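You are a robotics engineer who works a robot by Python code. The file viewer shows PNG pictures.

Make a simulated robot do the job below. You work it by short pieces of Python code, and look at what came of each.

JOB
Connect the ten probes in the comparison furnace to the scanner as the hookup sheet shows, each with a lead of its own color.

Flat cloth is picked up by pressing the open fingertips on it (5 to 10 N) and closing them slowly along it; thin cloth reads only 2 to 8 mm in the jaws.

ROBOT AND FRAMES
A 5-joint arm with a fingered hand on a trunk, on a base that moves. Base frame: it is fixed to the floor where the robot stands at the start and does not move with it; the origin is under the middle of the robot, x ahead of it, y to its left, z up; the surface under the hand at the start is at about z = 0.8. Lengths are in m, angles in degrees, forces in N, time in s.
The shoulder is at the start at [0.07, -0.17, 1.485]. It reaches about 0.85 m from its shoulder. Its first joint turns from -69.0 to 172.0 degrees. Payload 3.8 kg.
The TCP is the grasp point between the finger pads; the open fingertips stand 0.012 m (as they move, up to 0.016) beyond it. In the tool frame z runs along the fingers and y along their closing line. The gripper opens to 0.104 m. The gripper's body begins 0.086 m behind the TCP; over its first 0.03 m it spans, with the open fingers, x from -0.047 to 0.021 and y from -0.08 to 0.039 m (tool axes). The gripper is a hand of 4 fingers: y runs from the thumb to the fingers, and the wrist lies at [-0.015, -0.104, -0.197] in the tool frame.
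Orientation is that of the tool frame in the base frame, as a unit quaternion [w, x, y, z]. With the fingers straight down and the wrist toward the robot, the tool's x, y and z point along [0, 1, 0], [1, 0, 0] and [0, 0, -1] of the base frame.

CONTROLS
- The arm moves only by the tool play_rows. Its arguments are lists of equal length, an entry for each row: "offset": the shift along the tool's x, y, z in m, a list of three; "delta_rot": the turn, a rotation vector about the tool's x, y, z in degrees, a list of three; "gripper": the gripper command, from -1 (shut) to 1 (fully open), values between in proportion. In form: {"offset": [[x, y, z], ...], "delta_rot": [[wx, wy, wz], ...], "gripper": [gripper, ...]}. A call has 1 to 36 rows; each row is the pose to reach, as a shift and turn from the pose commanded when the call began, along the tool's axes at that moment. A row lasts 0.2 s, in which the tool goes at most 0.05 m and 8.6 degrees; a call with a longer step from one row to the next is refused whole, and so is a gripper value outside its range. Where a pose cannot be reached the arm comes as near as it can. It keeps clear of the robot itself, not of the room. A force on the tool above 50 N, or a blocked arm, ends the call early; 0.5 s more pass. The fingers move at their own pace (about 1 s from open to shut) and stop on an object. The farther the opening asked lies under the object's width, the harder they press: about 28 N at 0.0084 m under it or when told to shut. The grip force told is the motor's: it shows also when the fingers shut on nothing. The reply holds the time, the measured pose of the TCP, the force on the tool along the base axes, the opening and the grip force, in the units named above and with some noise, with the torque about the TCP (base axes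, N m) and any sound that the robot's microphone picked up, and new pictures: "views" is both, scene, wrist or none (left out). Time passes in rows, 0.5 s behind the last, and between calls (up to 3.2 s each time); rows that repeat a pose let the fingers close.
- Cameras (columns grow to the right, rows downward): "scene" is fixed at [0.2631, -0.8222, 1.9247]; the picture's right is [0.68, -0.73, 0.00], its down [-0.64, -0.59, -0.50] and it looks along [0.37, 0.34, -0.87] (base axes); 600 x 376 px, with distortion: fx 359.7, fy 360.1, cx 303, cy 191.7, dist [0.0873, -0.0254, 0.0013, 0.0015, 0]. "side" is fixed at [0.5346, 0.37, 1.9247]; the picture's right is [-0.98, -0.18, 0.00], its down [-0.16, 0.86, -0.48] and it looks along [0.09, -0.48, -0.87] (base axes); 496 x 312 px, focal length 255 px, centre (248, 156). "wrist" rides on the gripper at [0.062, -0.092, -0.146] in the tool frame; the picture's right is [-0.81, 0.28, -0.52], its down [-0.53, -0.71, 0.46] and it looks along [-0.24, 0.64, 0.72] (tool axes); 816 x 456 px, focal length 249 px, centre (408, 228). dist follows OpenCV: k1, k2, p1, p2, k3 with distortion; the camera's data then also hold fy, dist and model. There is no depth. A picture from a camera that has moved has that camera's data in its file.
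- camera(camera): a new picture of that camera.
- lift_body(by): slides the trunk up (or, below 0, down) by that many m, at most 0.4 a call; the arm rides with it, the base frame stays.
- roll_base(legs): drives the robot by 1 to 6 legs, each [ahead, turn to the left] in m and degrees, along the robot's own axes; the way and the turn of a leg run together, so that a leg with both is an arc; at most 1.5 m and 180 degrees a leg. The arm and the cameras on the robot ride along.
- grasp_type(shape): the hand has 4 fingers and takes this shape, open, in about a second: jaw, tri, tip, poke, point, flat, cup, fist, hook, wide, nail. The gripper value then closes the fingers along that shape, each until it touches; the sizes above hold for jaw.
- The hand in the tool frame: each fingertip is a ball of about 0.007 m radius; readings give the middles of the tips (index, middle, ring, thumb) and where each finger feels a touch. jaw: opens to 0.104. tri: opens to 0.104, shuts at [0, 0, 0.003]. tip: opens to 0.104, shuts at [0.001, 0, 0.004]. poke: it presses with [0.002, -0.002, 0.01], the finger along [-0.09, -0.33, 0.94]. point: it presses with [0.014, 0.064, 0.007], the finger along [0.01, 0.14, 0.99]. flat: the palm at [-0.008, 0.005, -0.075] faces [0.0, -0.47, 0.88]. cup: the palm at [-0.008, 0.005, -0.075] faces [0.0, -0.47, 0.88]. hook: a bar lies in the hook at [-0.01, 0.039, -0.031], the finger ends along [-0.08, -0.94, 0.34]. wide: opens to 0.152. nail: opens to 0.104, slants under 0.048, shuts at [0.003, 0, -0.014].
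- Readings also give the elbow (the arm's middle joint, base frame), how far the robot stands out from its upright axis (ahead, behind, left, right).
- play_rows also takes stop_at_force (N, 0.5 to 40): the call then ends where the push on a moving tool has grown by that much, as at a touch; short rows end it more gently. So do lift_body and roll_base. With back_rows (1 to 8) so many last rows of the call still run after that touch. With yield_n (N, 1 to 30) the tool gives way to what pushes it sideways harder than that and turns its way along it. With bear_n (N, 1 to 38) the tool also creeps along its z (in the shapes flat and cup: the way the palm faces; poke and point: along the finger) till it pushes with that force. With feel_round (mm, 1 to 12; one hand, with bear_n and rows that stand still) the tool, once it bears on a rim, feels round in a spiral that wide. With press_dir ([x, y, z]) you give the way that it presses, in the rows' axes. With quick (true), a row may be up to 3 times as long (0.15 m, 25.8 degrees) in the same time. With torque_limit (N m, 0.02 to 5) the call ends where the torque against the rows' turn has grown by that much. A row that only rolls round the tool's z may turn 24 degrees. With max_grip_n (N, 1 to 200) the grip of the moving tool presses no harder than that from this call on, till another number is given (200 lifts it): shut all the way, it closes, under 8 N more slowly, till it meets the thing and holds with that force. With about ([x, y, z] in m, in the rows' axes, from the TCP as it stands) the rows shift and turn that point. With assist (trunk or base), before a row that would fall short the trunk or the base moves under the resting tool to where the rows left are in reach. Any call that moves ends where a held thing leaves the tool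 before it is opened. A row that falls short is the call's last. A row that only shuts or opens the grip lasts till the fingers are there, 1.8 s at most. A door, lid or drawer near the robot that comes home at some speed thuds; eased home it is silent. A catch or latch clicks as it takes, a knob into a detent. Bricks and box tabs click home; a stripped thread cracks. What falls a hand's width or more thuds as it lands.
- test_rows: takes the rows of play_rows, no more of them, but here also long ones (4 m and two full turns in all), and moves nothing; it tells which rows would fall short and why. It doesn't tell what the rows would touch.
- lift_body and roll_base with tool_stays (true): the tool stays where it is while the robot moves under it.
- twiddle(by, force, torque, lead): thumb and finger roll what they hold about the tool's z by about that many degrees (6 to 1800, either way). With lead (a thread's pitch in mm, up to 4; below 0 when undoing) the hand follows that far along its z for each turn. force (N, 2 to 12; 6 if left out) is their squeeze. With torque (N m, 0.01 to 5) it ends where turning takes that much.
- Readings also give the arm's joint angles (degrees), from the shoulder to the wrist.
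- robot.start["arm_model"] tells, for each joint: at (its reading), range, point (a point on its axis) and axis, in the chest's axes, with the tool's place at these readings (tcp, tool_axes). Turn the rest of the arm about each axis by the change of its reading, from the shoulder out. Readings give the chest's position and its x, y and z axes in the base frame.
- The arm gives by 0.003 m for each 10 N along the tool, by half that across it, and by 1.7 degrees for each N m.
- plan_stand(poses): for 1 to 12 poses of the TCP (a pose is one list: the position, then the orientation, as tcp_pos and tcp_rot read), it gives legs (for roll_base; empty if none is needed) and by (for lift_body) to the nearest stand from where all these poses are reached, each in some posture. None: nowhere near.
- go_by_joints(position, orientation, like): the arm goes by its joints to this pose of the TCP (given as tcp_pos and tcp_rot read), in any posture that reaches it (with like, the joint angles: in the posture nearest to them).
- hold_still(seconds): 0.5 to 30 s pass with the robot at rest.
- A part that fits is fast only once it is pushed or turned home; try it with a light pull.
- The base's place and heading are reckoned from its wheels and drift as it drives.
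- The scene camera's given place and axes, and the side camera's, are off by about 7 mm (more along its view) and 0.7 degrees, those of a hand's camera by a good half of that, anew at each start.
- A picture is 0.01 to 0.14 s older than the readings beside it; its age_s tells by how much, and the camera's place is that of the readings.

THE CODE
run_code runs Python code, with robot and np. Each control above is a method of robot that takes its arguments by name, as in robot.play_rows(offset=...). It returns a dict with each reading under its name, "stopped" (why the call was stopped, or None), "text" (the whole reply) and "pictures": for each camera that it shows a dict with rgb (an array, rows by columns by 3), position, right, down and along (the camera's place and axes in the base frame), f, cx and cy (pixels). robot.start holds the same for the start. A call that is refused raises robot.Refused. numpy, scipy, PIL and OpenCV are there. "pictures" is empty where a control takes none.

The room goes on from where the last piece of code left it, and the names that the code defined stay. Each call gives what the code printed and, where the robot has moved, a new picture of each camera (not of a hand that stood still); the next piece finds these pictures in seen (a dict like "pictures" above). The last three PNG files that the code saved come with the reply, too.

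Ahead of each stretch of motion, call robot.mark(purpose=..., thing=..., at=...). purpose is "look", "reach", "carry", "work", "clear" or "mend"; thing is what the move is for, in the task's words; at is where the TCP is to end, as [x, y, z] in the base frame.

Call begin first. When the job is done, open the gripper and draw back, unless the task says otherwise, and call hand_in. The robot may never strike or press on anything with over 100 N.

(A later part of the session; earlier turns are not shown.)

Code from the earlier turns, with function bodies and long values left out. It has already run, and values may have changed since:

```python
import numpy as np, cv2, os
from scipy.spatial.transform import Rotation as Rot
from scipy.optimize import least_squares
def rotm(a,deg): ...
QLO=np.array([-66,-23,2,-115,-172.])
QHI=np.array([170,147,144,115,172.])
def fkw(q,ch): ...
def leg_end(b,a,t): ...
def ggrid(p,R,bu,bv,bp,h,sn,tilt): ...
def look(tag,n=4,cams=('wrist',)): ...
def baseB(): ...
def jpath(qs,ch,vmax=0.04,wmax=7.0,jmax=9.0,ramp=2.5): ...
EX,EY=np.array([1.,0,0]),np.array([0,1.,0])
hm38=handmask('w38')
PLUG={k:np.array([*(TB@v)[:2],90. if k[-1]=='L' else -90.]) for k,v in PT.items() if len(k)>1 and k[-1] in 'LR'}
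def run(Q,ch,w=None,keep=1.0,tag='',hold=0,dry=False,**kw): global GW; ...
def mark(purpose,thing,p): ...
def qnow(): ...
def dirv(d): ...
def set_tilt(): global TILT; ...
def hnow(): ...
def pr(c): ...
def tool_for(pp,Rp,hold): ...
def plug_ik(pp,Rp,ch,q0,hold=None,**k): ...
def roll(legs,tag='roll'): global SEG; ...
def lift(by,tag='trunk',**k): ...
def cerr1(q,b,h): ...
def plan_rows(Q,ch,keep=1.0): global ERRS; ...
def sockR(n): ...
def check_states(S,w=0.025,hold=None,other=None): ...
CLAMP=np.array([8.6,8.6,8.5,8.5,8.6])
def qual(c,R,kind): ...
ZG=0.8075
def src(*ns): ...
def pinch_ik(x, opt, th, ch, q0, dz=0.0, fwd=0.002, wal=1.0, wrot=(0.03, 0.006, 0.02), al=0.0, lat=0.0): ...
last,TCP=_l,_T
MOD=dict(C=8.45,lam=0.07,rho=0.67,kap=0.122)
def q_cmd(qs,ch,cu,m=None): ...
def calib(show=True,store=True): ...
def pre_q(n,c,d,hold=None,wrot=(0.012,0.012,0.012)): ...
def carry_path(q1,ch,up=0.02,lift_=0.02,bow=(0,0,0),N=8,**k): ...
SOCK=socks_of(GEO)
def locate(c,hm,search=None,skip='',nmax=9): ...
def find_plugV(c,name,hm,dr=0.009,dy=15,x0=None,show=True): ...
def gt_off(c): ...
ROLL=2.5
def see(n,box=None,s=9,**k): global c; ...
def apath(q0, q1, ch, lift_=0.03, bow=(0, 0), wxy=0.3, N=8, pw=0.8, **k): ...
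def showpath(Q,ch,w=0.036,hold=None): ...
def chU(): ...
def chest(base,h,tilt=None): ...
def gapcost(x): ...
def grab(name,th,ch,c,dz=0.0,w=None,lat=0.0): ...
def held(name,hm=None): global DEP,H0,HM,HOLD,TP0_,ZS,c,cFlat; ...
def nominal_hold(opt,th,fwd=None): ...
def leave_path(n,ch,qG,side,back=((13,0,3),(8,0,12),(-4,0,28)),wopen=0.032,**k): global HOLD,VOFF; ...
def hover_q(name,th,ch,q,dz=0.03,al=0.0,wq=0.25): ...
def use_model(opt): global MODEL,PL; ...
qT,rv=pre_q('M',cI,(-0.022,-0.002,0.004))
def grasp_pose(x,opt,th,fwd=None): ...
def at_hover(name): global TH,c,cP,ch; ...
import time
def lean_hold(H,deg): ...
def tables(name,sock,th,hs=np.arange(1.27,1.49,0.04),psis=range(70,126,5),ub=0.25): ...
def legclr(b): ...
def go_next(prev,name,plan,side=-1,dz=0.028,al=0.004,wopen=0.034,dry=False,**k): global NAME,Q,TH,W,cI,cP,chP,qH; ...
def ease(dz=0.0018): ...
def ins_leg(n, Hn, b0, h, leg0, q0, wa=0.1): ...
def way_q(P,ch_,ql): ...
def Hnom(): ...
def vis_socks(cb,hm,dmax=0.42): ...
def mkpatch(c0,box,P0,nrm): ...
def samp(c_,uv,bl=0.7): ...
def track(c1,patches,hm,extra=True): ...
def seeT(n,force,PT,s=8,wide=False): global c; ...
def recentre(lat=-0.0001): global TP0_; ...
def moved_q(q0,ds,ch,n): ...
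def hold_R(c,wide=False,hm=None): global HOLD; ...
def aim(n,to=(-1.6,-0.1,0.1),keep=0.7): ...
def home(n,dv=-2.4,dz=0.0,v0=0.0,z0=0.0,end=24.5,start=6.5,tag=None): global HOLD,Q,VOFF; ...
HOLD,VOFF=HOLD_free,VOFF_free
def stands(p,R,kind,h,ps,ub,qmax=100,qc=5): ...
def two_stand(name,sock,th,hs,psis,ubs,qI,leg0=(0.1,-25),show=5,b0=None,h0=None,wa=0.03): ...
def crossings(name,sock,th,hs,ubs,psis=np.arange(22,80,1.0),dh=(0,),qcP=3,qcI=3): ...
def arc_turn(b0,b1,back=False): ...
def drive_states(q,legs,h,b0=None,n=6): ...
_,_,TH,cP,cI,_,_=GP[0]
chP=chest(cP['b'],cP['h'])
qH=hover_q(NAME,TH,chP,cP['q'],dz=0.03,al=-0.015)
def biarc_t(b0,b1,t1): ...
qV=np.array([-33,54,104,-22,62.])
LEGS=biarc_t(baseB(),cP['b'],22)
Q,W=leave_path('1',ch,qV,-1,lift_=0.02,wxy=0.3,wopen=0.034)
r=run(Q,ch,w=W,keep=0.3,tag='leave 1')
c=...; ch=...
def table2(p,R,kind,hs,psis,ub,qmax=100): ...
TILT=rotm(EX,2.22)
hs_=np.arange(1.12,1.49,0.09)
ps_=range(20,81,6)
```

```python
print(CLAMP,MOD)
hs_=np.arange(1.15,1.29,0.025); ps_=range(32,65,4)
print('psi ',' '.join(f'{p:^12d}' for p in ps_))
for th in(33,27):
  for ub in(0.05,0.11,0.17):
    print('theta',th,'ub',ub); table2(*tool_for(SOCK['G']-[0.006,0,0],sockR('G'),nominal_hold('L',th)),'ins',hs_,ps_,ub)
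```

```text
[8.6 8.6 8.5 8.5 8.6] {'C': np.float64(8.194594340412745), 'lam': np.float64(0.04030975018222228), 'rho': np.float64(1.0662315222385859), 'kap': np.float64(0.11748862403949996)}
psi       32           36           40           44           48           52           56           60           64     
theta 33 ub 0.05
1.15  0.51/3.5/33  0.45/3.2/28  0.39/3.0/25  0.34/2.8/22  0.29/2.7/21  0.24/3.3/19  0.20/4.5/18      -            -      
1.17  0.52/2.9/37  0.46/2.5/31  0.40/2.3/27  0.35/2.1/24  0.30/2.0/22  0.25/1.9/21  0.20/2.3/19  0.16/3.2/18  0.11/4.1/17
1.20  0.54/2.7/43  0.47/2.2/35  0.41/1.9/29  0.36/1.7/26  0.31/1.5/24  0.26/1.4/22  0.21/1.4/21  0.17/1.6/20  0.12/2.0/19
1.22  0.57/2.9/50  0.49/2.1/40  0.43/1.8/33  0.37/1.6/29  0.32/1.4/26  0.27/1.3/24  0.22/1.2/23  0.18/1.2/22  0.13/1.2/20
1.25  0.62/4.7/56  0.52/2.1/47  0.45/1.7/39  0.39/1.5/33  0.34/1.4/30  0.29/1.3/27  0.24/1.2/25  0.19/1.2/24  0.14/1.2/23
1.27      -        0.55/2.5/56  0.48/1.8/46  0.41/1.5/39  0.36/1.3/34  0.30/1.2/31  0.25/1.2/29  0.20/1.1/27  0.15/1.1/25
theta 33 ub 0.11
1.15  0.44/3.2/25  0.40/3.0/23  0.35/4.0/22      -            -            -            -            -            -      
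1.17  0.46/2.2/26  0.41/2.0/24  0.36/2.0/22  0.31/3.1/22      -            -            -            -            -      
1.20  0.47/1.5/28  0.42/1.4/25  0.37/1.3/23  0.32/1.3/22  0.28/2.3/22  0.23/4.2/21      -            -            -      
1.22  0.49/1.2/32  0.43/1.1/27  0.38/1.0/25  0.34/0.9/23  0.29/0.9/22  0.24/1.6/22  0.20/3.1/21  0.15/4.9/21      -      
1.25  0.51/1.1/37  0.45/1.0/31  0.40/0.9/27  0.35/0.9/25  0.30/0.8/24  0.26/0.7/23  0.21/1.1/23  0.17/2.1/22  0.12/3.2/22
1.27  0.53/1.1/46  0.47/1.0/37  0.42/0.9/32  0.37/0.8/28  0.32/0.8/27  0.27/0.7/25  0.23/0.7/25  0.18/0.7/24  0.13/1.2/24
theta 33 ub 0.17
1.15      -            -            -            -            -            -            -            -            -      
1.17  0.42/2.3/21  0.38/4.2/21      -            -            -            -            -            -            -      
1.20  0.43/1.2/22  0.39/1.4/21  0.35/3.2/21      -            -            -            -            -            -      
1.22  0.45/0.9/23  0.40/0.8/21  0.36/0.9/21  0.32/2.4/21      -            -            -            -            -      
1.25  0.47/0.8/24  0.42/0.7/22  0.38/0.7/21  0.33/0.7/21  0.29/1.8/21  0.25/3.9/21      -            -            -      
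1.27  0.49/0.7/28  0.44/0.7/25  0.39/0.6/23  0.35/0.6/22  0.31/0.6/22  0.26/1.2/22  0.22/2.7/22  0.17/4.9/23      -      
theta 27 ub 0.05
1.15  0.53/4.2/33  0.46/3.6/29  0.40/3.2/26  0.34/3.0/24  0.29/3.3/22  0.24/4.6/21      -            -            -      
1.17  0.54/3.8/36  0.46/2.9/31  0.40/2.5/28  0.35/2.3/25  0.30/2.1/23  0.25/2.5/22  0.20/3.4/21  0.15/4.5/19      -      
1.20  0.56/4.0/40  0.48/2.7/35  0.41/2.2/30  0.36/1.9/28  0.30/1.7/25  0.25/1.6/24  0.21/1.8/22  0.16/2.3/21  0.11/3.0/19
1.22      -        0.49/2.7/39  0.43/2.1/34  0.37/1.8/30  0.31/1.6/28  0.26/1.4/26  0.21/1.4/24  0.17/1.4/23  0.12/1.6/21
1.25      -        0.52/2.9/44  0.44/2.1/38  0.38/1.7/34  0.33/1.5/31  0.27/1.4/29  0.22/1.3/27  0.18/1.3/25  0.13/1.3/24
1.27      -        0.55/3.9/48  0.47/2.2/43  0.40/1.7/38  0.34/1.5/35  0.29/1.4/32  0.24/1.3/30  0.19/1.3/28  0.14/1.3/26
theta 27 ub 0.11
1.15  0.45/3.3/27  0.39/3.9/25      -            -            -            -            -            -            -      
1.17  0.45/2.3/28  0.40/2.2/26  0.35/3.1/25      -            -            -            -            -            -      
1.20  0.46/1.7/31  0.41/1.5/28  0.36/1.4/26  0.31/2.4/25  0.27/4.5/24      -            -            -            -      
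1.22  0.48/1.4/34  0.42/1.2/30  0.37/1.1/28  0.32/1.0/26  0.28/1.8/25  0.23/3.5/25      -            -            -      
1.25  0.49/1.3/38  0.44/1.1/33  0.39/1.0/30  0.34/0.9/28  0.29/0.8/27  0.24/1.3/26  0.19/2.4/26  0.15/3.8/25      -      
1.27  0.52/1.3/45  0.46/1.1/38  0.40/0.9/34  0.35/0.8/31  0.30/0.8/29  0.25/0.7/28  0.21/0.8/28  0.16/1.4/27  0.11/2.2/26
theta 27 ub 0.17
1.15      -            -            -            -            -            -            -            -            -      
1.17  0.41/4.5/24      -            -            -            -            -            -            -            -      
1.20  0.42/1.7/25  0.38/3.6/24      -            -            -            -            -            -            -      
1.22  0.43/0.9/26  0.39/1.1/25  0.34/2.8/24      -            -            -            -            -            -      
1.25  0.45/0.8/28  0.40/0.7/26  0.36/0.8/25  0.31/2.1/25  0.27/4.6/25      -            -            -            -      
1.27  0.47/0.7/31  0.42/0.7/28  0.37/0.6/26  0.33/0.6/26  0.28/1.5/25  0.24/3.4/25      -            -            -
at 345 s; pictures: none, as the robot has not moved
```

```python
def tilt_at(b):
    e=dirv(b[2])[:2]; l=np.array([-e[1],e[0]]); H={}
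    for k,(sa,sb) in dict(FL=(1,1),FR=(1,-1),RL=(-1,1),RR=(-1,-1)).items():
        p=np.array(b[:2])+sa*0.2*e+sb*0.145*l; H[k]=np.clip((0.072+0.025*p[1]-p[0])/0.125,0,1)
    if H['RL']+H['FR']>=H['FL']+H['RR']: ro,pi=H['RL']-H['RR'],H['RR']-H['FR']
    else: ro,pi=H['FL']-H['FR'],H['RR']-H['FR']
    return Rot.from_rotvec(np.radians([2.22*ro,1.44*pi,0])).as_matrix()
for b in([0.008,0,8.5],[0.136,0.099,67.7],[0.108,-0.024,57.2],[0.211,-0.373,93.4],[0.215,-0.501,95.2],[0.214,-0.345,91.3],[0.246,-0.587,103.9],[0.249,-0.601,96.7],[0.239,-0.576,110.7],[0.184,0.216,48.6],[0.17,0.4,30],[0.17,0.4,40],[0.12,0.45,27]):
    print(b,Rot.from_matrix(tilt_at(b)).as_rotvec(degrees=True).round(2))
def chestM(b,h): return chest(b,h,tilt_at(b))
def gapM(q,b,h):
    global TILT
    T_=TILT; TILT=tilt_at(b)
    try: return cerr1(q,b,h)[0]
    finally: TILT=T_
def plan2(name,sock,pats,x0s,qPs,qIs,ths=(31,37),th0=35,b0=None,h0=None,show=5,umin=0.05,hlim=(1.15,1.485),thw=4,wm=(0.012,0.02,0.015,0.012,0.02,0.015),gmax=0.0205,lc=0.325,x=None):
    global TILT
    opt=name[-1]; b0=baseB() if b0 is None else np.array(b0); h0=hnow() if h0 is None else h0; xp=PLUG[name] if x is None else x; out=[]; ms=np.array([0.01,1,0.01,0.01,1,0.01]); T_=TILT
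    for pat in pats:
      on=np.array([int(pat[i]) for i in(0,0,1,2,2,3)])
      def st(x):
          m=x[:6]*ms*on; bP=np.array(leg_end(b0,m[0],m[1])); hP=h0+m[2]; return m,bP,hP,np.array(leg_end(bP,m[3],m[4])),hP+m[5]
      def f(x,wg):
          m,bP,hP,bI,hI=st(x); r=[]
          for (p,R),q,b,h in((grasp_pose(xp,opt,x[6]),x[7:12],bP,hP),(tool_for(SOCK[sock]-[0.006,0,0],sockR(sock),nominal_hold(opt,x[6])),x[12:17],bI,hI)):
              pp,RR=fkw(q,chestM(b,h))[2:]; r+=[(pp-p)*1000,Rot.from_matrix(RR@R.T).as_rotvec(degrees=True),[max(b[0]-0.257,0)*300,max(umin-b[0],0)*100,max(h-hlim[1],0)*300,max(hlim[0]-h,0)*300,max(lc+0.003-legclr(b),0)*300,wg and max(min(gapM(q,b,h),0.06)-gmax,0)*wg],np.maximum(np.maximum(QLO+10-q,q-QHI+10),0)*0.1]
          return np.concatenate(r+[x[:6]*wm,[(x[6]-th0)*0.08]])
      for qP in qPs:
       for qI in qIs:
        for m0 in x0s:
            y=np.r_[np.array(m0)/ms*on,np.clip(th0,ths[0]+.1,ths[1]-.1),np.clip(qP,QLO+7,QHI-7),np.clip(qI,QLO+7,QHI-7)]; bd=(np.r_[[-140,-170,-38]*2,ths[0],QLO+5,QLO+5],np.r_[[140,170,38]*2,ths[1],QHI-5,QHI-5])
            for wg in(0,200):
                s=least_squares(f,y,args=(wg,),bounds=bd,x_scale=5,max_nfev=30); y=s.x; res=np.linalg.norm(np.r_[s.fun[:6],s.fun[17:23]])
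                if res>4: break
            if res>2.0: continue
            m,bP,hP,bI,hI=st(y)
            if any(o[1]==pat and np.abs(o[5]-m).max()<1 and np.abs(o[5]-m)[[0,2,3,5]].max()<0.015 and np.abs(o[3]['q']-y[7:12]).max()<10 for o in out): continue
            cs_=[]
            for q,kind,R,b,h,a,t in((y[7:12],'pick',grasp_pose(xp,opt,y[6])[1],bP,hP,m[0],m[1]),(y[12:17],'ins',tool_for(SOCK[sock],sockR(sock),nominal_hold(opt,y[6]))[1],bI,hI,m[3],m[4])):
                TILT=tilt_at(b); c_=dict(a=a,t=t,h=h,b=b,q=q); qual(c_,R,kind); c_['tot']=c_['qc']+gapcost(c_)+(0 if legclr(b)>lc and b[0]<0.262 else 5); cs_.append(c_)
            out.append((cs_[0]['tot']+cs_[1]['tot']+0.8*pat.count('1')+np.abs(m)@[2,1/25,3,2,1/25,3]+res+((y[6]-th0)/thw)**2,pat,round(y[6],1),*cs_,m,res))
    TILT=T_; out.sort(key=lambda r:r[0])
    for t_,pat,th,c_,d,m,res in out[:show]: print(f'{pat}: total {t_:.1f} tilt {th} res {res:.1f} moves',m.round(3)); pr(c_); pr(d)
    return out
set_tilt(); QIL=np.array([0,52,95,-103,155.]); t0=time.time()
GP=plan2('p1L','E',('1100','0110','0101','1101'),[(0,-4,-0.13,0,-3,0),(0,8,-0.1,0,-10,-0.03)],[np.array([-7,22,95,-40,72.]),np.array([-40,70,100,-30,130.])],[QIL],show=8); print(time.time()-t0)
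```

```text
[0.008, 0, 8.5] [0.   1.44 0.  ]
[0.136, 0.099, 67.7] [2.22 0.   0.  ]
[0.108, -0.024, 57.2] [2.22 0.   0.  ]
[0.211, -0.373, 93.4] [0.23 0.   0.  ]
[0.215, -0.501, 95.2] [0.21 0.   0.  ]
[0.214, -0.345, 91.3] [0.07 0.   0.  ]
[0.246, -0.587, 103.9] [0.07 0.   0.  ]
[0.249, -0.601, 96.7] [0. 0. 0.]
[0.239, -0.576, 110.7] [0.5 0.  0. ]
[0.184, 0.216, 48.6] [2.22 0.   0.  ]
[0.17, 0.4, 30] [2.09 0.08 0.  ]
[0.17, 0.4, 40] [2.22 0.   0.  ]
[0.12, 0.45, 27] [0.97 0.81 0.  ]
1100: total 3.8 tilt 37.0 res 0.0 moves [ 0.037 -3.986 -0.047 -0.    -0.    -0.   ]
a 0.037 t -4.0 h 1.342 b [ 0.209  0.239 44.694] q [-12.  23.  96. -33.  75.] k [ 0.6 -0.2  0.1] ax [0.2 0.7 0.7] s 0.16 gap 22 qc 0.1 tot 0.9
a -0.000 t -0.0 h 1.342 b [ 0.209  0.239 44.694] q [-17.  54.  99. -94. 157.] k [-0.1 -1.   1. ] ax [0.8 0.6 0.2] s 0.17 gap 17 qc 0.6 tot 0.6
1101: total 4.4 tilt 36.3 res 0.0 moves [ 0.037 -3.035 -0.072 -0.    -0.     0.039]
a 0.037 t -3.0 h 1.318 b [ 0.209  0.239 45.645] q [-14.  26. 102. -38.  79.] k [ 0.6 -0.2  0.2] ax [0.1 0.7 0.7] s 0.16 gap 21 qc 0.1 tot 0.6
a -0.000 t -0.0 h 1.357 b [ 0.209  0.239 45.645] q [-17.  54.  97. -92. 158.] k [-0.1 -1.   1. ] ax [0.8 0.6 0.2] s 0.17 gap 18 qc 0.6 tot 0.7
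1101: total 4.5 tilt 35.5 res 0.0 moves [ 0.037 -2.707 -0.08  -0.    -0.     0.056]
a 0.037 t -2.7 h 1.309 b [ 0.209  0.239 45.974] q [-14.  27. 104. -41.  79.] k [ 0.6 -0.2  0.2] ax [0.1 0.7 0.7] s 0.16 gap 21 qc 0.1 tot 0.6
a -0.000 t -0.0 h 1.366 b [ 0.209  0.239 45.974] q [-17.  53.  95. -92. 157.] k [-0.1 -0.9  1. ] ax [0.8 0.6 0.1] s 0.17 gap 19 qc 0.6 tot 0.8
0110: total 5.3 tilt 37.0 res 0.1 moves [ 0.    -0.    -0.087  0.022 -5.686  0.   ]
a 0.000 t -0.0 h 1.303 b [ 0.184  0.212 48.68 ] q [-11.  28. 101. -41.  82.] k [ 0.6 -0.2  0.3] ax [0.1 0.7 0.7] s 0.16 gap 23 qc 0.2 tot 1.6
a 0.022 t -5.7 h 1.303 b [ 0.199  0.228 42.994] q [ -10.   54.  103. -100.  151.] k [-0.3 -1.2  0.8] ax [0.8 0.5 0.3] s 0.18 gap 21 qc 0.7 tot 1.2
0101: total 7.3 tilt 37.0 res 0.4 moves [ 0.    -0.    -0.087  0.     0.     0.05 ]
a 0.000 t -0.0 h 1.303 b [ 0.184  0.212 48.68 ] q [-11.  28. 101. -41.  82.] k [ 0.6 -0.2  0.3] ax [0.1 0.7 0.7] s 0.16 gap 23 qc 0.2 tot 1.6
a 0.000 t 0.0 h 1.353 b [ 0.184  0.212 48.68 ] q [-15.  54.  94. -94. 158.] k [-0.2 -1.   1. ] ax [0.8 0.6 0.2] s 0.17 gap 25 qc 0.7 tot 3.0
40.518022537231445
at 345 s; pictures: none, as the robot has not moved
```

```python
_,pat,TH,cP,cI,m,_=GP[0]; NAME='p1L'; chP=chestM(cP['b'],cP['h']); qH=hover_q(NAME,TH,chP,cP['q'],dz=0.03,al=-0.015); print('hover',qH.round(),'gap',gapM(qH,baseB(),hnow()),gapM(qH,cP['b'],hnow()),gapM(qH,cP['b'],cP['h']))
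Q=apath(qnow(),qH,ch,lift_=0.01); showpath(Q,ch,0.034); print([round(cerr1(q,baseB(),hnow())[0],3) for q in Q]); run(Q,ch,keep=0.3,dry=True); print(ERRS)
print(check_states([(qnow(),chestM(leg_end(baseB(),m[0]*s,m[1]*s),hnow())) for s in(0,0.5,1)]+[(qnow(),chP)],0.034), fkw(qnow(),chP)[2])
```

```text
hover [-16.  27. 102. -35.  78.] gap 0.021912555890969413 0.019721705825559734 0.019125530308551447
[[0.76, 0.25, 0.91], [0.76, 0.28, 0.91], [0.76, 0.31, 0.91], [0.76, 0.33, 0.9], [0.76, 0.34, 0.89]]
[[-30.0, 48.0, 111.0, -31.0, 59.0], [-22.0, 36.0, 107.0, -33.0, 70.0], [-16.0, 27.0, 102.0, -35.0, 78.0]]
10 rows gear 0.111 fl bench 0.077 arm 0.20 max gap 0.023
[np.float64(0.011), np.float64(0.011), np.float64(0.011), np.float64(0.012), np.float64(0.014), np.float64(0.016), np.float64(0.019), np.float64(0.021), np.float64(0.022), np.float64(0.023)]
dry ok 10 (np.float64(0.016747581924383068), np.float64(6.2998451680967165))
[7, 7, 9, 10, 12, 15, 18, 20, 22, 23]
gear 0.063 fl bench 0.044 arm 0.21 [0.7817 0.2232 0.8608]
at 345 s; pictures: scene, wrist, side
```

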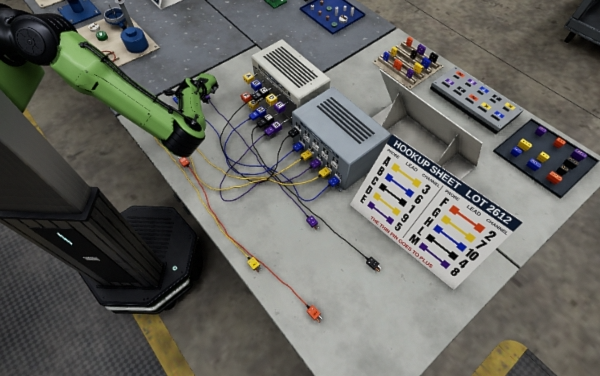

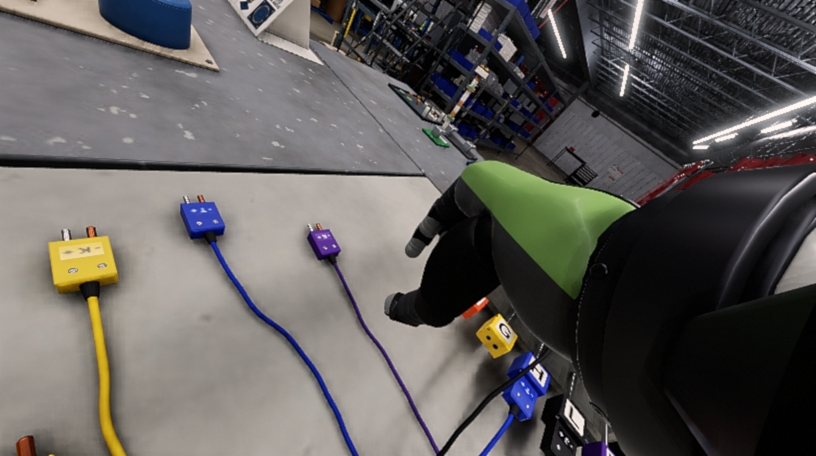

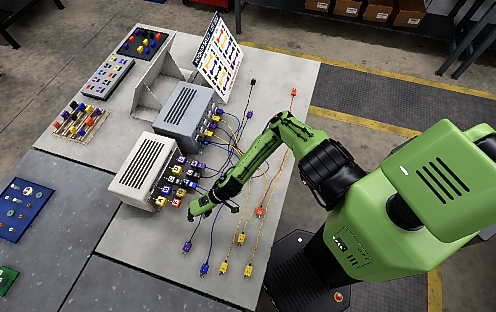

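```python
mark('reach','purple lead plug for probe E',fkw(qH,chP)[2])
roll([(m[0],m[1])]); c=look('stand p1L',8); locate(c,hm38); set_tilt(); print(np.degrees(Rot.from_matrix(TILT).as_rotvec()).round(2),baseB()); PLUG['p1L']=find_plugV(c,'p1L',hm38,dr=0.012)
def scan_h(name,sock,hs,ths,qP,qI):
    for h in hs:
        ch_=chest(baseB(),h)
        for th in ths:
            q,e,rv=pinch_ik(PLUG[name],name[-1],th,ch_,qP,wrot=(0.03,0.02,0.012)); s=f"h {h:.3f} th {th} pick {q.round()} {rv.round(1)} gap {cerr1(q,baseB(),h)[0]*1000:.1f}"
            q,e,rv=plug_ik(SOCK[sock]-[0.006,0,0],sockR(sock),ch_,qI,nominal_hold(name[-1],th),wrot=(0.012,0.025,0.025)); print(s,f"| ins {q.round()} {rv.round(1)} gap {cerr1(q,baseB(),h)[0]*1000:.1f}")
scan_h('p1L','E',(1.30,1.32,1.34,1.36),(34,37),cP['q'],cI['q'])
```

```text
tcpB [0.7863 0.2246 0.9131] q [-32.4  52.5 111.  -30.2  59. ] F [-0.8656  0.375  -0.7   ] w 0.0333 ff 0.0 base [ 0.212  0.243 44.68 ] tilt [ 1.32 -1.3 ] stop None
located: shift [-2.8  0.6 -0.7] view [-0.  0. -0. -0.  0. -0.] px {'G': 0.02, 'H': 0.17, 'L': 0.07}
[1.86 0.02 0.27] [ 0.212   0.2512 44.0247]
p1L [ 0.7866  0.3429 87.426 ] sd [0.05 0.08 0.14] rms 0.045 seen 0.96 moved [ 2.  -0.1 -0.4]
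h 1.300 th 34 pick [-14.  27. 106. -45.  78.] [-0.2  0.1 -0.8] gap 20.9 | ins [ -15.   57.  102. -104.  151.] [-7.4 -1.  -0.6] gap 4.6
h 1.300 th 37 pick [-15.  27. 105. -41.  80.] [-0.2  0.  -1.2] gap 19.8 | ins [ -18.   59.  104. -101.  156.] [-5.9 -0.9 -0.5] gap 4.2
h 1.320 th 34 pick [-14.  25. 102. -41.  76.] [-0.   0.  -0.2] gap 21.3 | ins [ -16.   56.  100. -100.  152.] [-5.3 -0.8 -0.4] gap 6.5
h 1.320 th 37 pick [-14.  26. 101. -37.  79.] [-0.1  0.  -0.7] gap 20.4 | ins [-18.  57. 101. -98. 157.] [-3.6 -0.6 -0.3] gap 6.1
h 1.340 th 34 pick [-13.  24.  98. -37.  74.] [ 0.1 -0.   0.3] gap 21.8 | ins [-16.  54.  98. -96. 153.] [-3.1 -0.5 -0.2] gap 9.1
h 1.340 th 37 pick [-14.  24.  97. -33.  77.] [-0.   0.  -0.2] gap 20.9 | ins [-18.  55.  99. -94. 157.] [-1.3 -0.2 -0.1] gap 8.8
h 1.360 th 34 pick [-12.  22.  93. -33.  73.] [ 0.1 -0.1  0.8] gap 22.1 | ins [-16.  53.  95. -92. 154.] [-0.9 -0.2 -0. ] gap 12.4
h 1.360 th 37 pick [-13.  23.  92. -29.  75.] [ 0.  -0.   0.1] gap 21.4 | ins [-18.  54.  96. -90. 158.] [0.9 0.2 0. ] gap 12.1
at 346 s; pictures: scene, wrist, side
```

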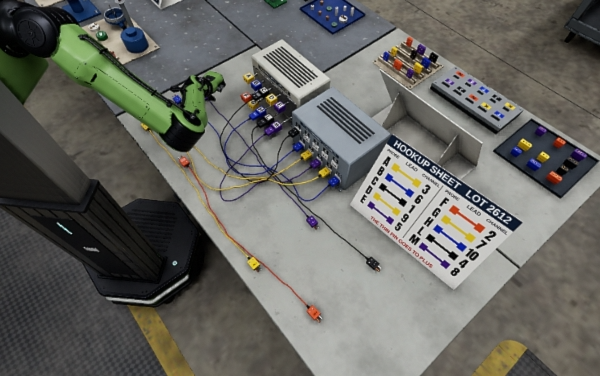

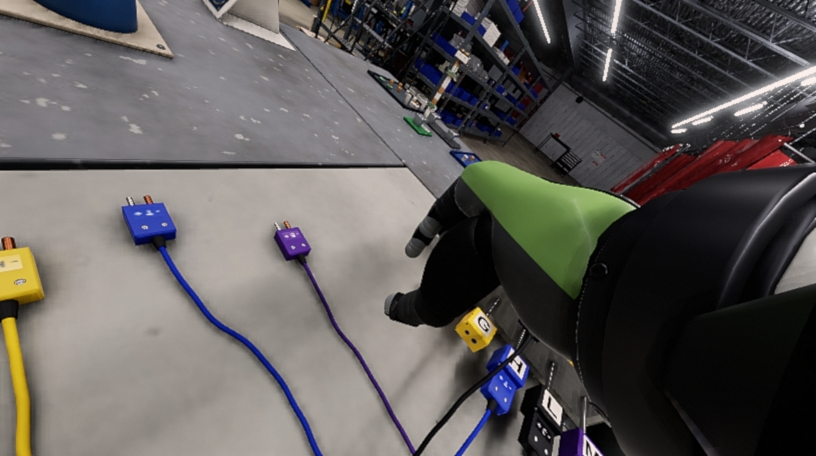

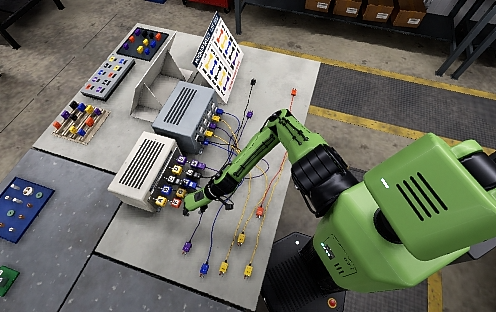

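```python
TH=36; lift(1.36-hnow()); ch=calib()
cP['q'],e,rv=pinch_ik(PLUG[NAME],'L',TH,ch,cP['q'],wrot=(0.03,0.02,0.012)); cI['q']=plug_ik(SOCK['E']-[0.006,0,0],sockR('E'),ch,cI['q'],nominal_hold('L',TH),wrot=(0.012,0.025,0.025))[0]
qH=hover_q(NAME,TH,ch,cP['q'],dz=0.028,al=-0.015); Q=apath(qnow(),qH,ch,lift_=0.012); showpath(Q,ch,0.034)
r=run(Q,ch,keep=0.3,tag='hover p1L'); print(ERRS)
if r is not None: at_hover(NAME)
```

```text
tcpB [0.7837 0.2251 0.8878] q [-33.   54.  111.5 -30.3  60.6] F [-0.9027  0.6821 -0.9   ] w 0.0333 ff 0.0 base [ 0.212  0.251 44.025] tilt [ 1.35 -1.37] stop None
calib dp [ 0.6 -0.1 -3.1] dr [ 0.1 -0.1 -0.1] err 3.2 bias [ 0.9 -2.8  5.5 -6.8 -4.3]
[[0.79, 0.24, 0.89], [0.79, 0.26, 0.88], [0.79, 0.29, 0.87], [0.79, 0.32, 0.85], [0.79, 0.33, 0.84]]
[[-31.0, 51.0, 110.0, -30.0, 63.0], [-23.0, 37.0, 105.0, -29.0, 71.0], [-16.0, 27.0, 98.0, -31.0, 77.0]]
10 rows gear 0.068 fl bench 0.027 arm 0.16 max gap 0.021
[hover p1L] 10 rows; miss mm [0.2 0.5 0.6] deg [-0.22  0.06  0.14]
tcpB [0.7859 0.3284 0.8389] q [-15.7  26.5  98.  -31.3  76.9] F [-0.1567 -0.3247 -0.1   ] w 0.0333 ff 0.1 base [ 0.212  0.251 44.025] tilt [ 1.37 -1.38] stop None
[3, 3, 4, 6, 8, 11, 14, 17, 18, 19]
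located: shift [ 0.1 -0.2 -0.1] view [ 0.1 -0.1 -0.4  0.4  0.5 -0.1] px {'A': 0.16, 'B': 0.25, 'C': 0.26}
p1L [ 0.7867  0.3444 87.5692] sd [0.05 0.05 0.16] rms 0.049 seen 0.54 moved [0.2 1.4 0.1]
calib dp [ 1.4 -0.1 -1.3] dr [ 0.2 -0.  -0.2] err 19.3 bias [ 1.4 -1.5  2.1 -3.7 -3.2]
GT from plug [  0.2 -13.9  28.6]
theta 33 [-12.  22.  92. -33.  72.] [ 0.1 -0.1  0.8]
theta 36 [-12.  22.  91. -29.  74.] [ 0.  -0.   0.1]
theta 39 [-13.  23.  90. -26.  77.] [-0.1  0.  -0.5]
at 350 s; pictures: scene, wrist, side, a.png
```

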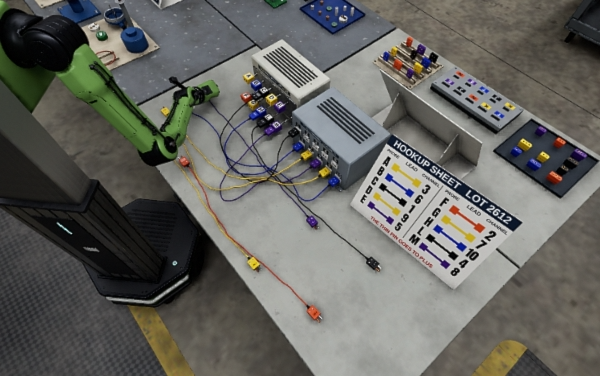

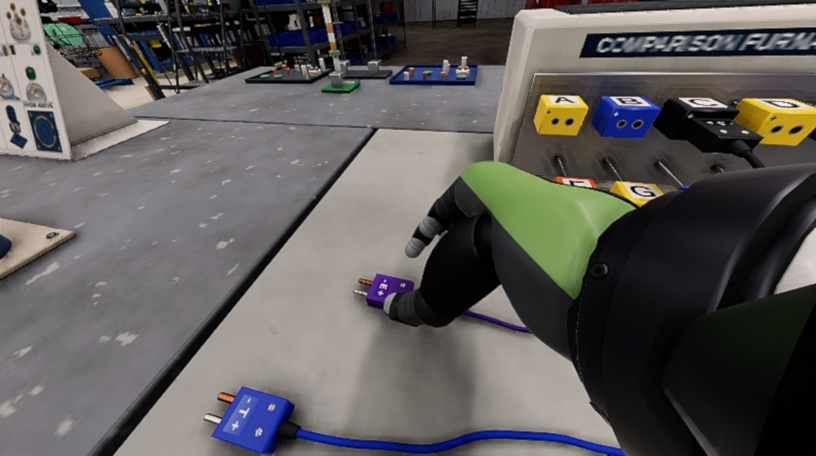

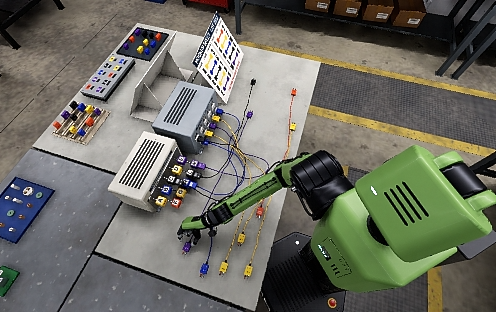

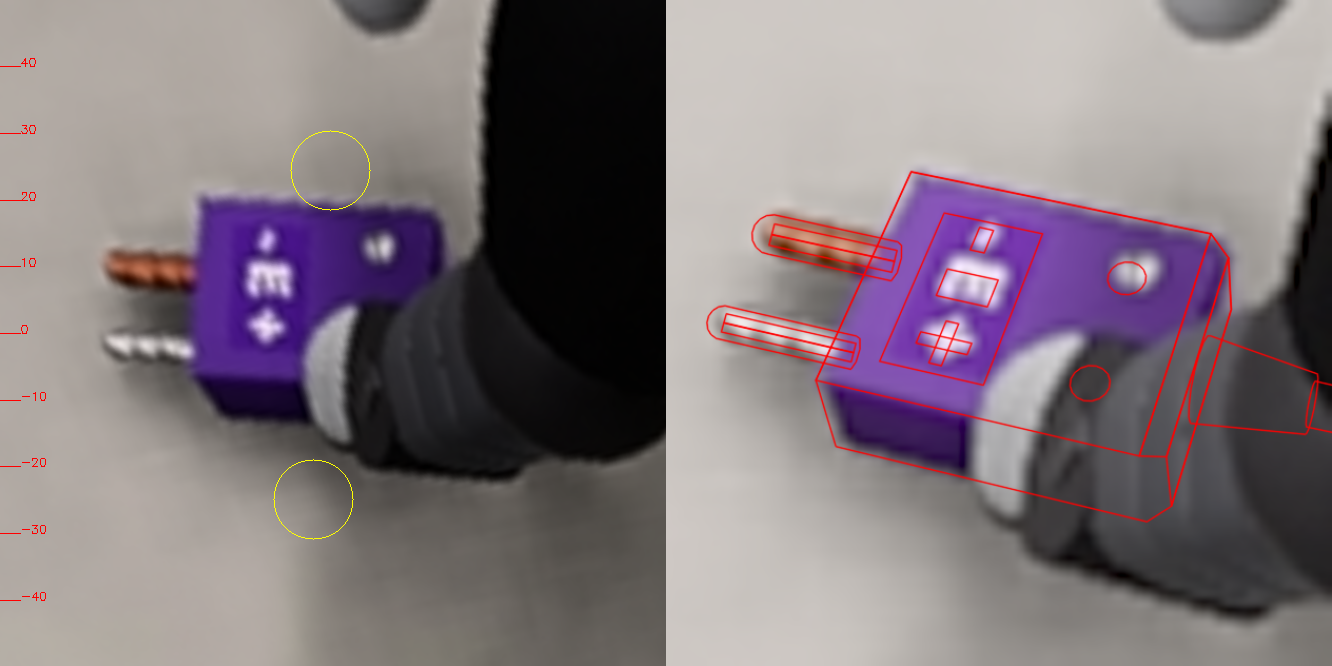

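```python
mark('reach','purple lead plug for probe E',[*PLUG[NAME][:2],ZG]); print(ROLL,gt_off(c)*1000)
r=grab(NAME,TH,ch,c,dz=0.0005,w=0.032); print(ERRS)
c=look('held '+NAME,8); held(NAME); print(np.array(last['fingertips'])[[0,3]].tolist())
```

```text
2.5 [ 0.027  -0.0313 -0.4627]
end [-12.  22.  91. -29.  74.] [-0. -0.  0.] [ 0.  -0.2  0.1]
[pinch p1L] 7 rows; miss mm [1.5 0.2 0.6] deg [ 0.14 -0.11  0.14]
tcpB [0.788  0.3446 0.8119] q [-12.   22.3  91.5 -29.6  74.3] F [-0.6488  0.3146  3.2   ] w 0.0188 ff 28.1 base [ 0.213  0.252 43.92 ] tilt [ 1.35 -1.39] stop None
['touch: [[-0.0001, 0.013, 0.0041], -, -, [0.0009, -0.0123, 0.0028]]']
[20, 21, 21, 22, 21, 21, 21]
located: shift [-0.6 -0.4 -0.1] view [-0.6 -0.5 -0.3  0.1  0.4 -1.5] px {'F': 0.05, 'A': 0.12, 'B': 0.1, 'C': 0.23}
p1L [ 0.7886  0.3442 86.1023] sd [0.05 0.05 0.15] rms 0.052 seen 0.43 moved [ 1.9 -0.2 -1.5]
pinch in plug axes [-16.1   1.    3.2] skew -0.5 touches in plug [[-16.0, -12.0, 3.2], [-15.7, 13.3, 3.7]]
[[-0.0004, 0.0174, 0.0047], [0.0033, -0.0172, 0.0028]]
at 352 s; pictures: scene, wrist, side, a.png
```

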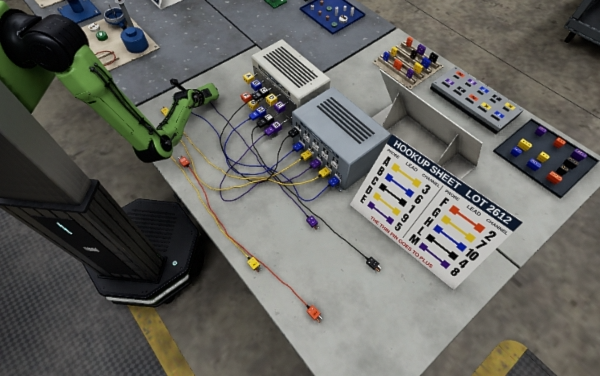

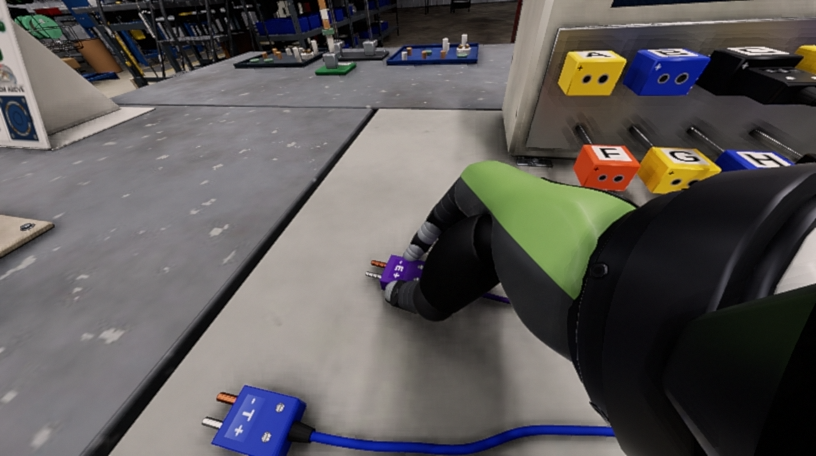

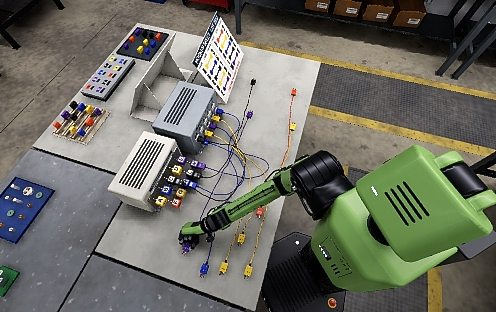

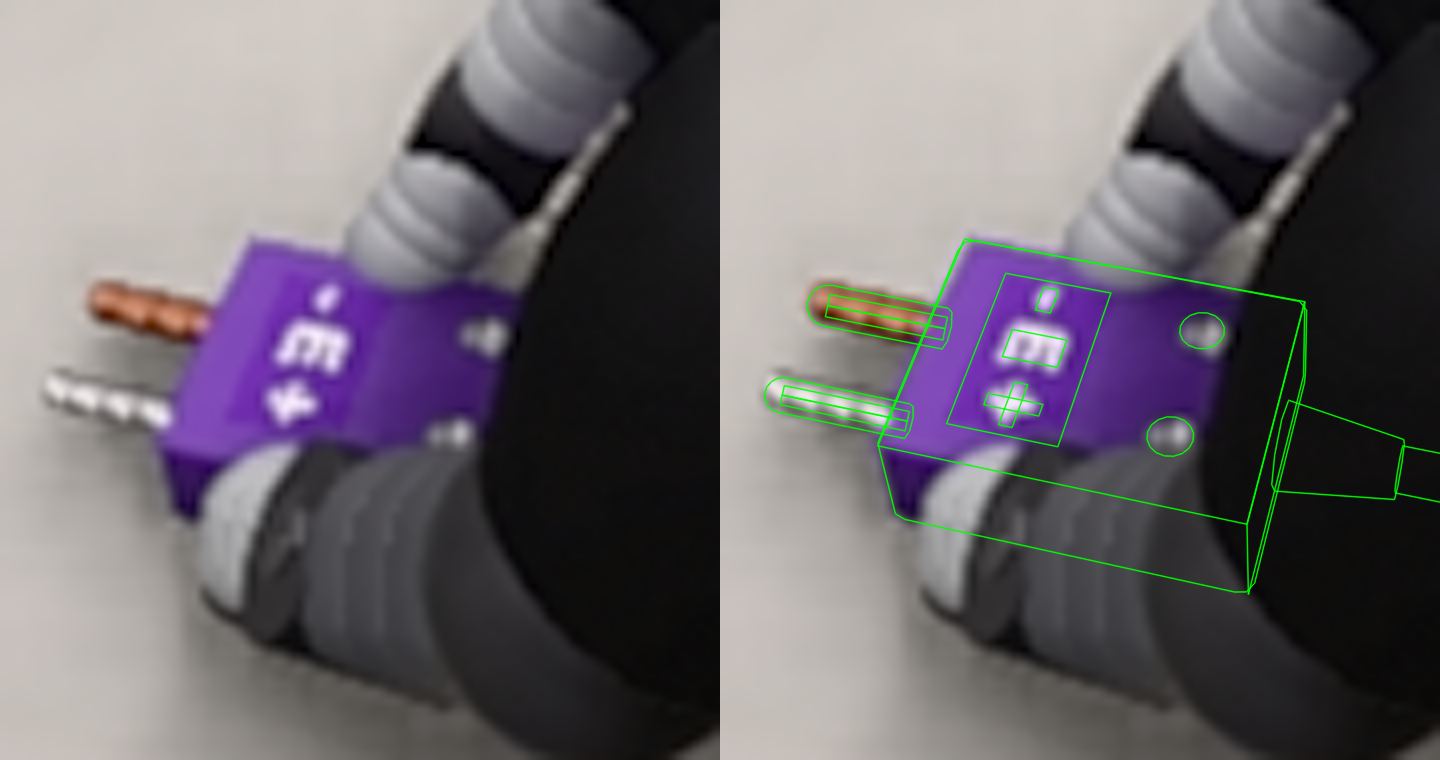

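```python
def plan_carry(n,d=(-0.026,0,0.004),**k):
    global cI,qT,Q,ch
    ch=calib(); Hn=Hnom(); cI=dict(cI,b=baseB(),h=hnow())
    q,e,rv=plug_ik(SOCK[n]-[0.008,0,0],sockR(n),ch,cI['q'],Hn,wrot=(0.012,0.025,0.025)); print('at socket',q.round(),rv.round(1)); cI['q']=q
    qT,rv=pre_q(n,cI,d,Hn); Q=carry_path(qT,ch,**{**dict(up=0.028,lift_=0.035),**k}); showpath(Q,ch,0.025,HOLD); run(Q,ch,keep=0.3,dry=True); print('lag',ERRS)
plan_carry('E',d=(-0.028,0,0.008),lift_=0.06,up=0.035,bow=(-0.045,0.0,0))
print([ (fkw(q,ch)[3]@HOLD[1])[:,0].round(1).tolist() for q in Q[::3]])
```

```text
calib dp [ 0.9 -0.9 -1.3] dr [ 0.1  0.1 -0.2] err 22.7 bias [ 1.1 -0.6  1.5 -2.7 -2.3]
at socket [-19.  54.  97. -89. 157.] [0.8 0.2 0. ]
[[0.78, 0.32, 0.83], [0.77, 0.28, 0.88], [0.77, 0.25, 0.9], [0.77, 0.21, 0.92], [0.78, 0.17, 0.93], [0.79, 0.14, 0.94], [0.8, 0.11, 0.94], [0.82, 0.08, 0.94], [0.84, 0.04, 0.93], [0.86, 0.02, 0.92]]
[[-17.0, 27.0, 98.0, -30.0, 77.0], [-27.0, 44.0, 119.0, -58.0, 93.0], [-26.0, 49.0, 125.0, -87.0, 110.0], [-25.0, 53.0, 121.0, -100.0, 132.0], [-25.0, 55.0, 110.0, -98.0, 157.0]]
20 rows gear 0.022 fu bench 0.018 arm 0.16 max gap 0.022
dry ok 20 (np.float64(0.0356492028902241), np.float64(6.666872541980675))
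lag [22, 21, 17, 16, 17, 20, 23, 25, 25, 26, 25, 25, 24, 23, 21, 20, 18, 16, 14, 14]
[[0.1, 1.0, -0.0], [0.0, 1.0, -0.1], [0.2, 0.9, -0.3], [0.5, 0.8, -0.4], [0.8, 0.5, -0.3], [0.9, 0.3, -0.2], [1.0, 0.1, -0.0]]
at 352 s; pictures: scene, wrist, side
```

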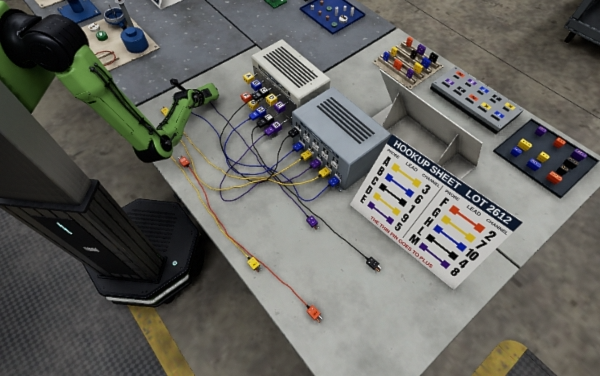

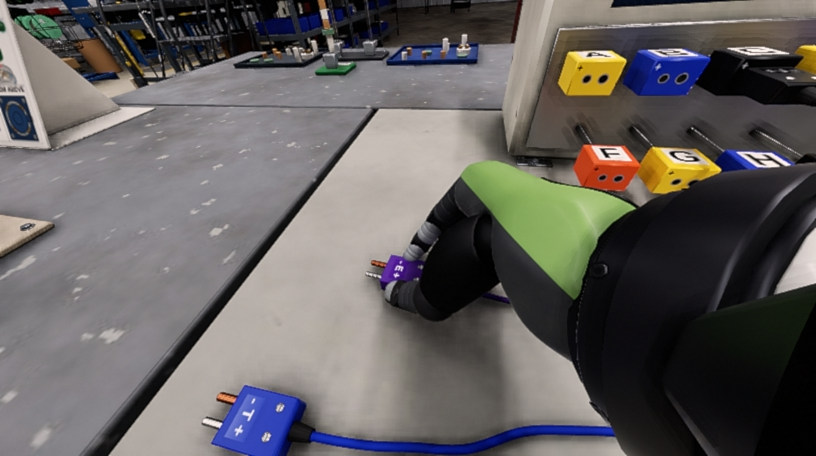

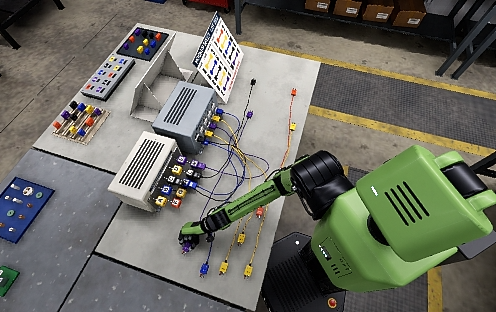

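```python
def lag(q,ch): cu=chU(); return np.linalg.norm(fkw(q_cmd(q,ch,cu),cu)[2]-fkw(q,ch)[2])
def carry_path(q1,ch,up=0.02,lift_=0.02,bow=(0,0,0),N=8,lmax=0.0195,pw=1.3,**k):
    q0=qnow(); p0=fkw(q0,ch)[2]; p1=fkw(q1,ch)[2]; W_=np.array([1,1,1,0.7,0.7])*0.001; qs=[q0]
    for s in np.linspace(0,1,N+1)[1:-1]:
        P=p0+(p1-p0)*s+(np.array(bow)+[0,0,lift_])*np.sin(np.pi*s)**0.8; P[2]=max(P[2],p0[2]+up*min(1,s*N)); ql=q0+(q1-q0)*s**pw
        f=lambda q:np.r_[(fkw(q,ch)[2]-P)*5,(q-ql)*W_]; kw=dict(bounds=(QLO+3,QHI-3),x_scale=10); q=least_squares(f,np.clip(ql,QLO+3.1,QHI-3.1),**kw).x
        if lag(q,ch)>lmax: q=least_squares(lambda q:np.r_[f(q),max(lag(q,ch)-lmax,0)*25],q,diff_step=1e-3,max_nfev=25,**kw).x
        qs.append(q)
    return jpath(qs+[q1],ch,**k)
plan_carry('E',d=(-0.028,0,0.008),lift_=0.06,up=0.035,bow=(-0.045,0.0,0))
print([ (fkw(q,ch)[3]@HOLD[1])[:,0].round(1).tolist() for q in Q[::3]])
```

```text
calib dp [ 0.9 -0.9 -1.3] dr [ 0.1  0.1 -0.2] err 22.7 bias [ 1.1 -0.6  1.5 -2.7 -2.3]
at socket [-19.  54.  97. -89. 157.] [0.8 0.2 0. ]
[[0.78, 0.32, 0.83], [0.77, 0.28, 0.88], [0.77, 0.24, 0.9], [0.78, 0.18, 0.93], [0.79, 0.13, 0.94], [0.81, 0.1, 0.94], [0.82, 0.09, 0.94], [0.83, 0.07, 0.94], [0.84, 0.04, 0.93], [0.86, 0.02, 0.92]]
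[[-17.0, 27.0, 98.0, -30.0, 78.0], [-28.0, 46.0, 120.0, -59.0, 94.0], [-36.0, 63.0, 125.0, -82.0, 122.0], [-31.0, 59.0, 120.0, -95.0, 139.0], [-25.0, 55.0, 110.0, -98.0, 156.0]]
20 rows gear 0.022 fu bench 0.019 arm 0.16 max gap 0.022
dry ok 20 (np.float64(0.03593256580839871), np.float64(6.745427933421674))
lag [22, 20, 17, 16, 17, 19, 19, 20, 19, 20, 20, 20, 19, 19, 19, 19, 18, 16, 15, 14]
[[0.1, 1.0, -0.0], [0.0, 1.0, -0.1], [0.2, 0.9, -0.3], [0.5, 0.8, -0.4], [0.8, 0.6, -0.3], [0.9, 0.3, -0.2], [1.0, 0.1, -0.0]]
at 352 s; pictures: scene, wrist, side
```

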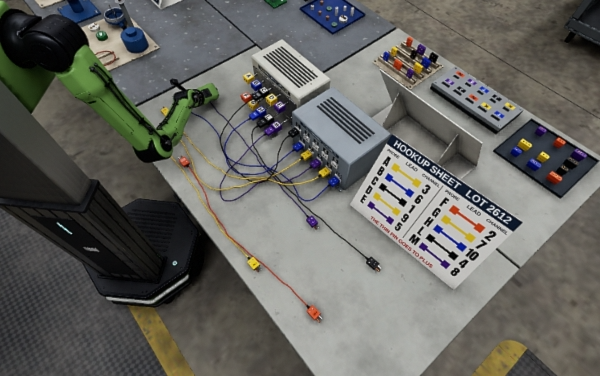

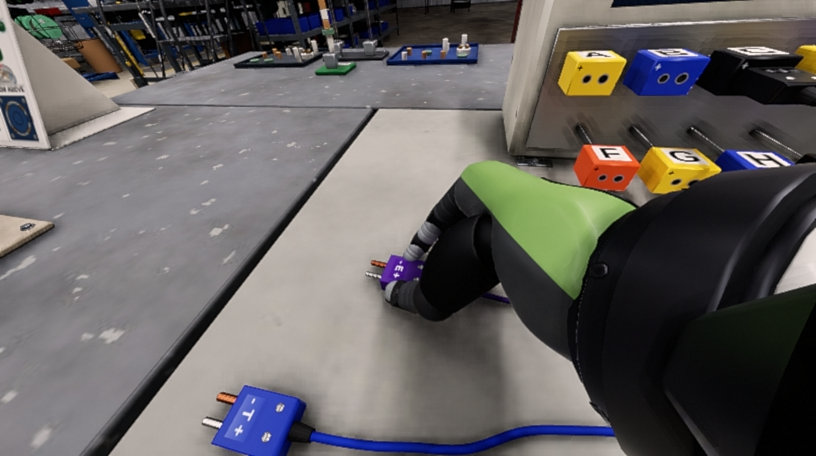

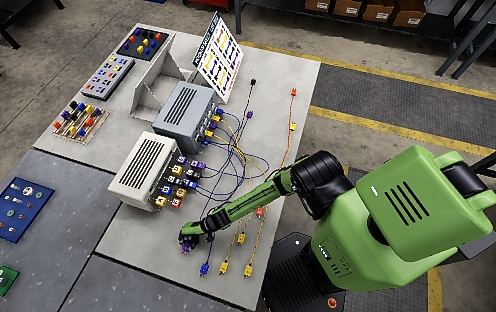

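```python
mark('carry','purple lead plug to probe E',fkw(qT,ch)[2])
r=run(Q,ch,keep=0.3,tag='carry E')
if r is not None: see('E',wide=True); ch=calib()
```

```text
[carry E] 20 rows; miss mm [-1.3  0.7  0.5] deg [-0.16  0.03  0.24]
tcpB [0.8568 0.0243 0.9238] q [-25.3  55.8 106.4 -95.5 162.2] F [ 1.2612  0.3733 -0.3   ] w 0.0185 ff 12.3 base [ 0.212  0.253 43.841] tilt [ 1.37 -1.4 ] stop None
['touch: [[0.0, 0.0122, 0.0034], -, -, [0.0024, -0.0129, 0.0023]]']
located: shift [ 0.1 -0.3  0. ] view [-0.1 -0.8 -0.7 -0.2  0.2 -0. ] px {'C': 0.13, 'D': 0.33, 'E': 0.2, 'H': 0.09, 'L': 0.21}
GT in plug [-16.05  -0.51   2.94] z by touch [3.1] turn from flat [-0.2 -2.6 -1. ] cu [-0.27  5.  ] rms 0.088 tips moved [0.03 0.97 1.58]
pin tips from E: mm [-30.96   4.21  14.8 ] roll,pitch,yaw [-0.7 -2.9  2.3]
calib dp [ 2.  -0.6 -1.5] dr [ 0.2 -0.  -0.3] err 13.5 bias [-3.3  2.1  8.  -6.5  2.9]
at 357 s; pictures: scene, wrist, side, a.png
```

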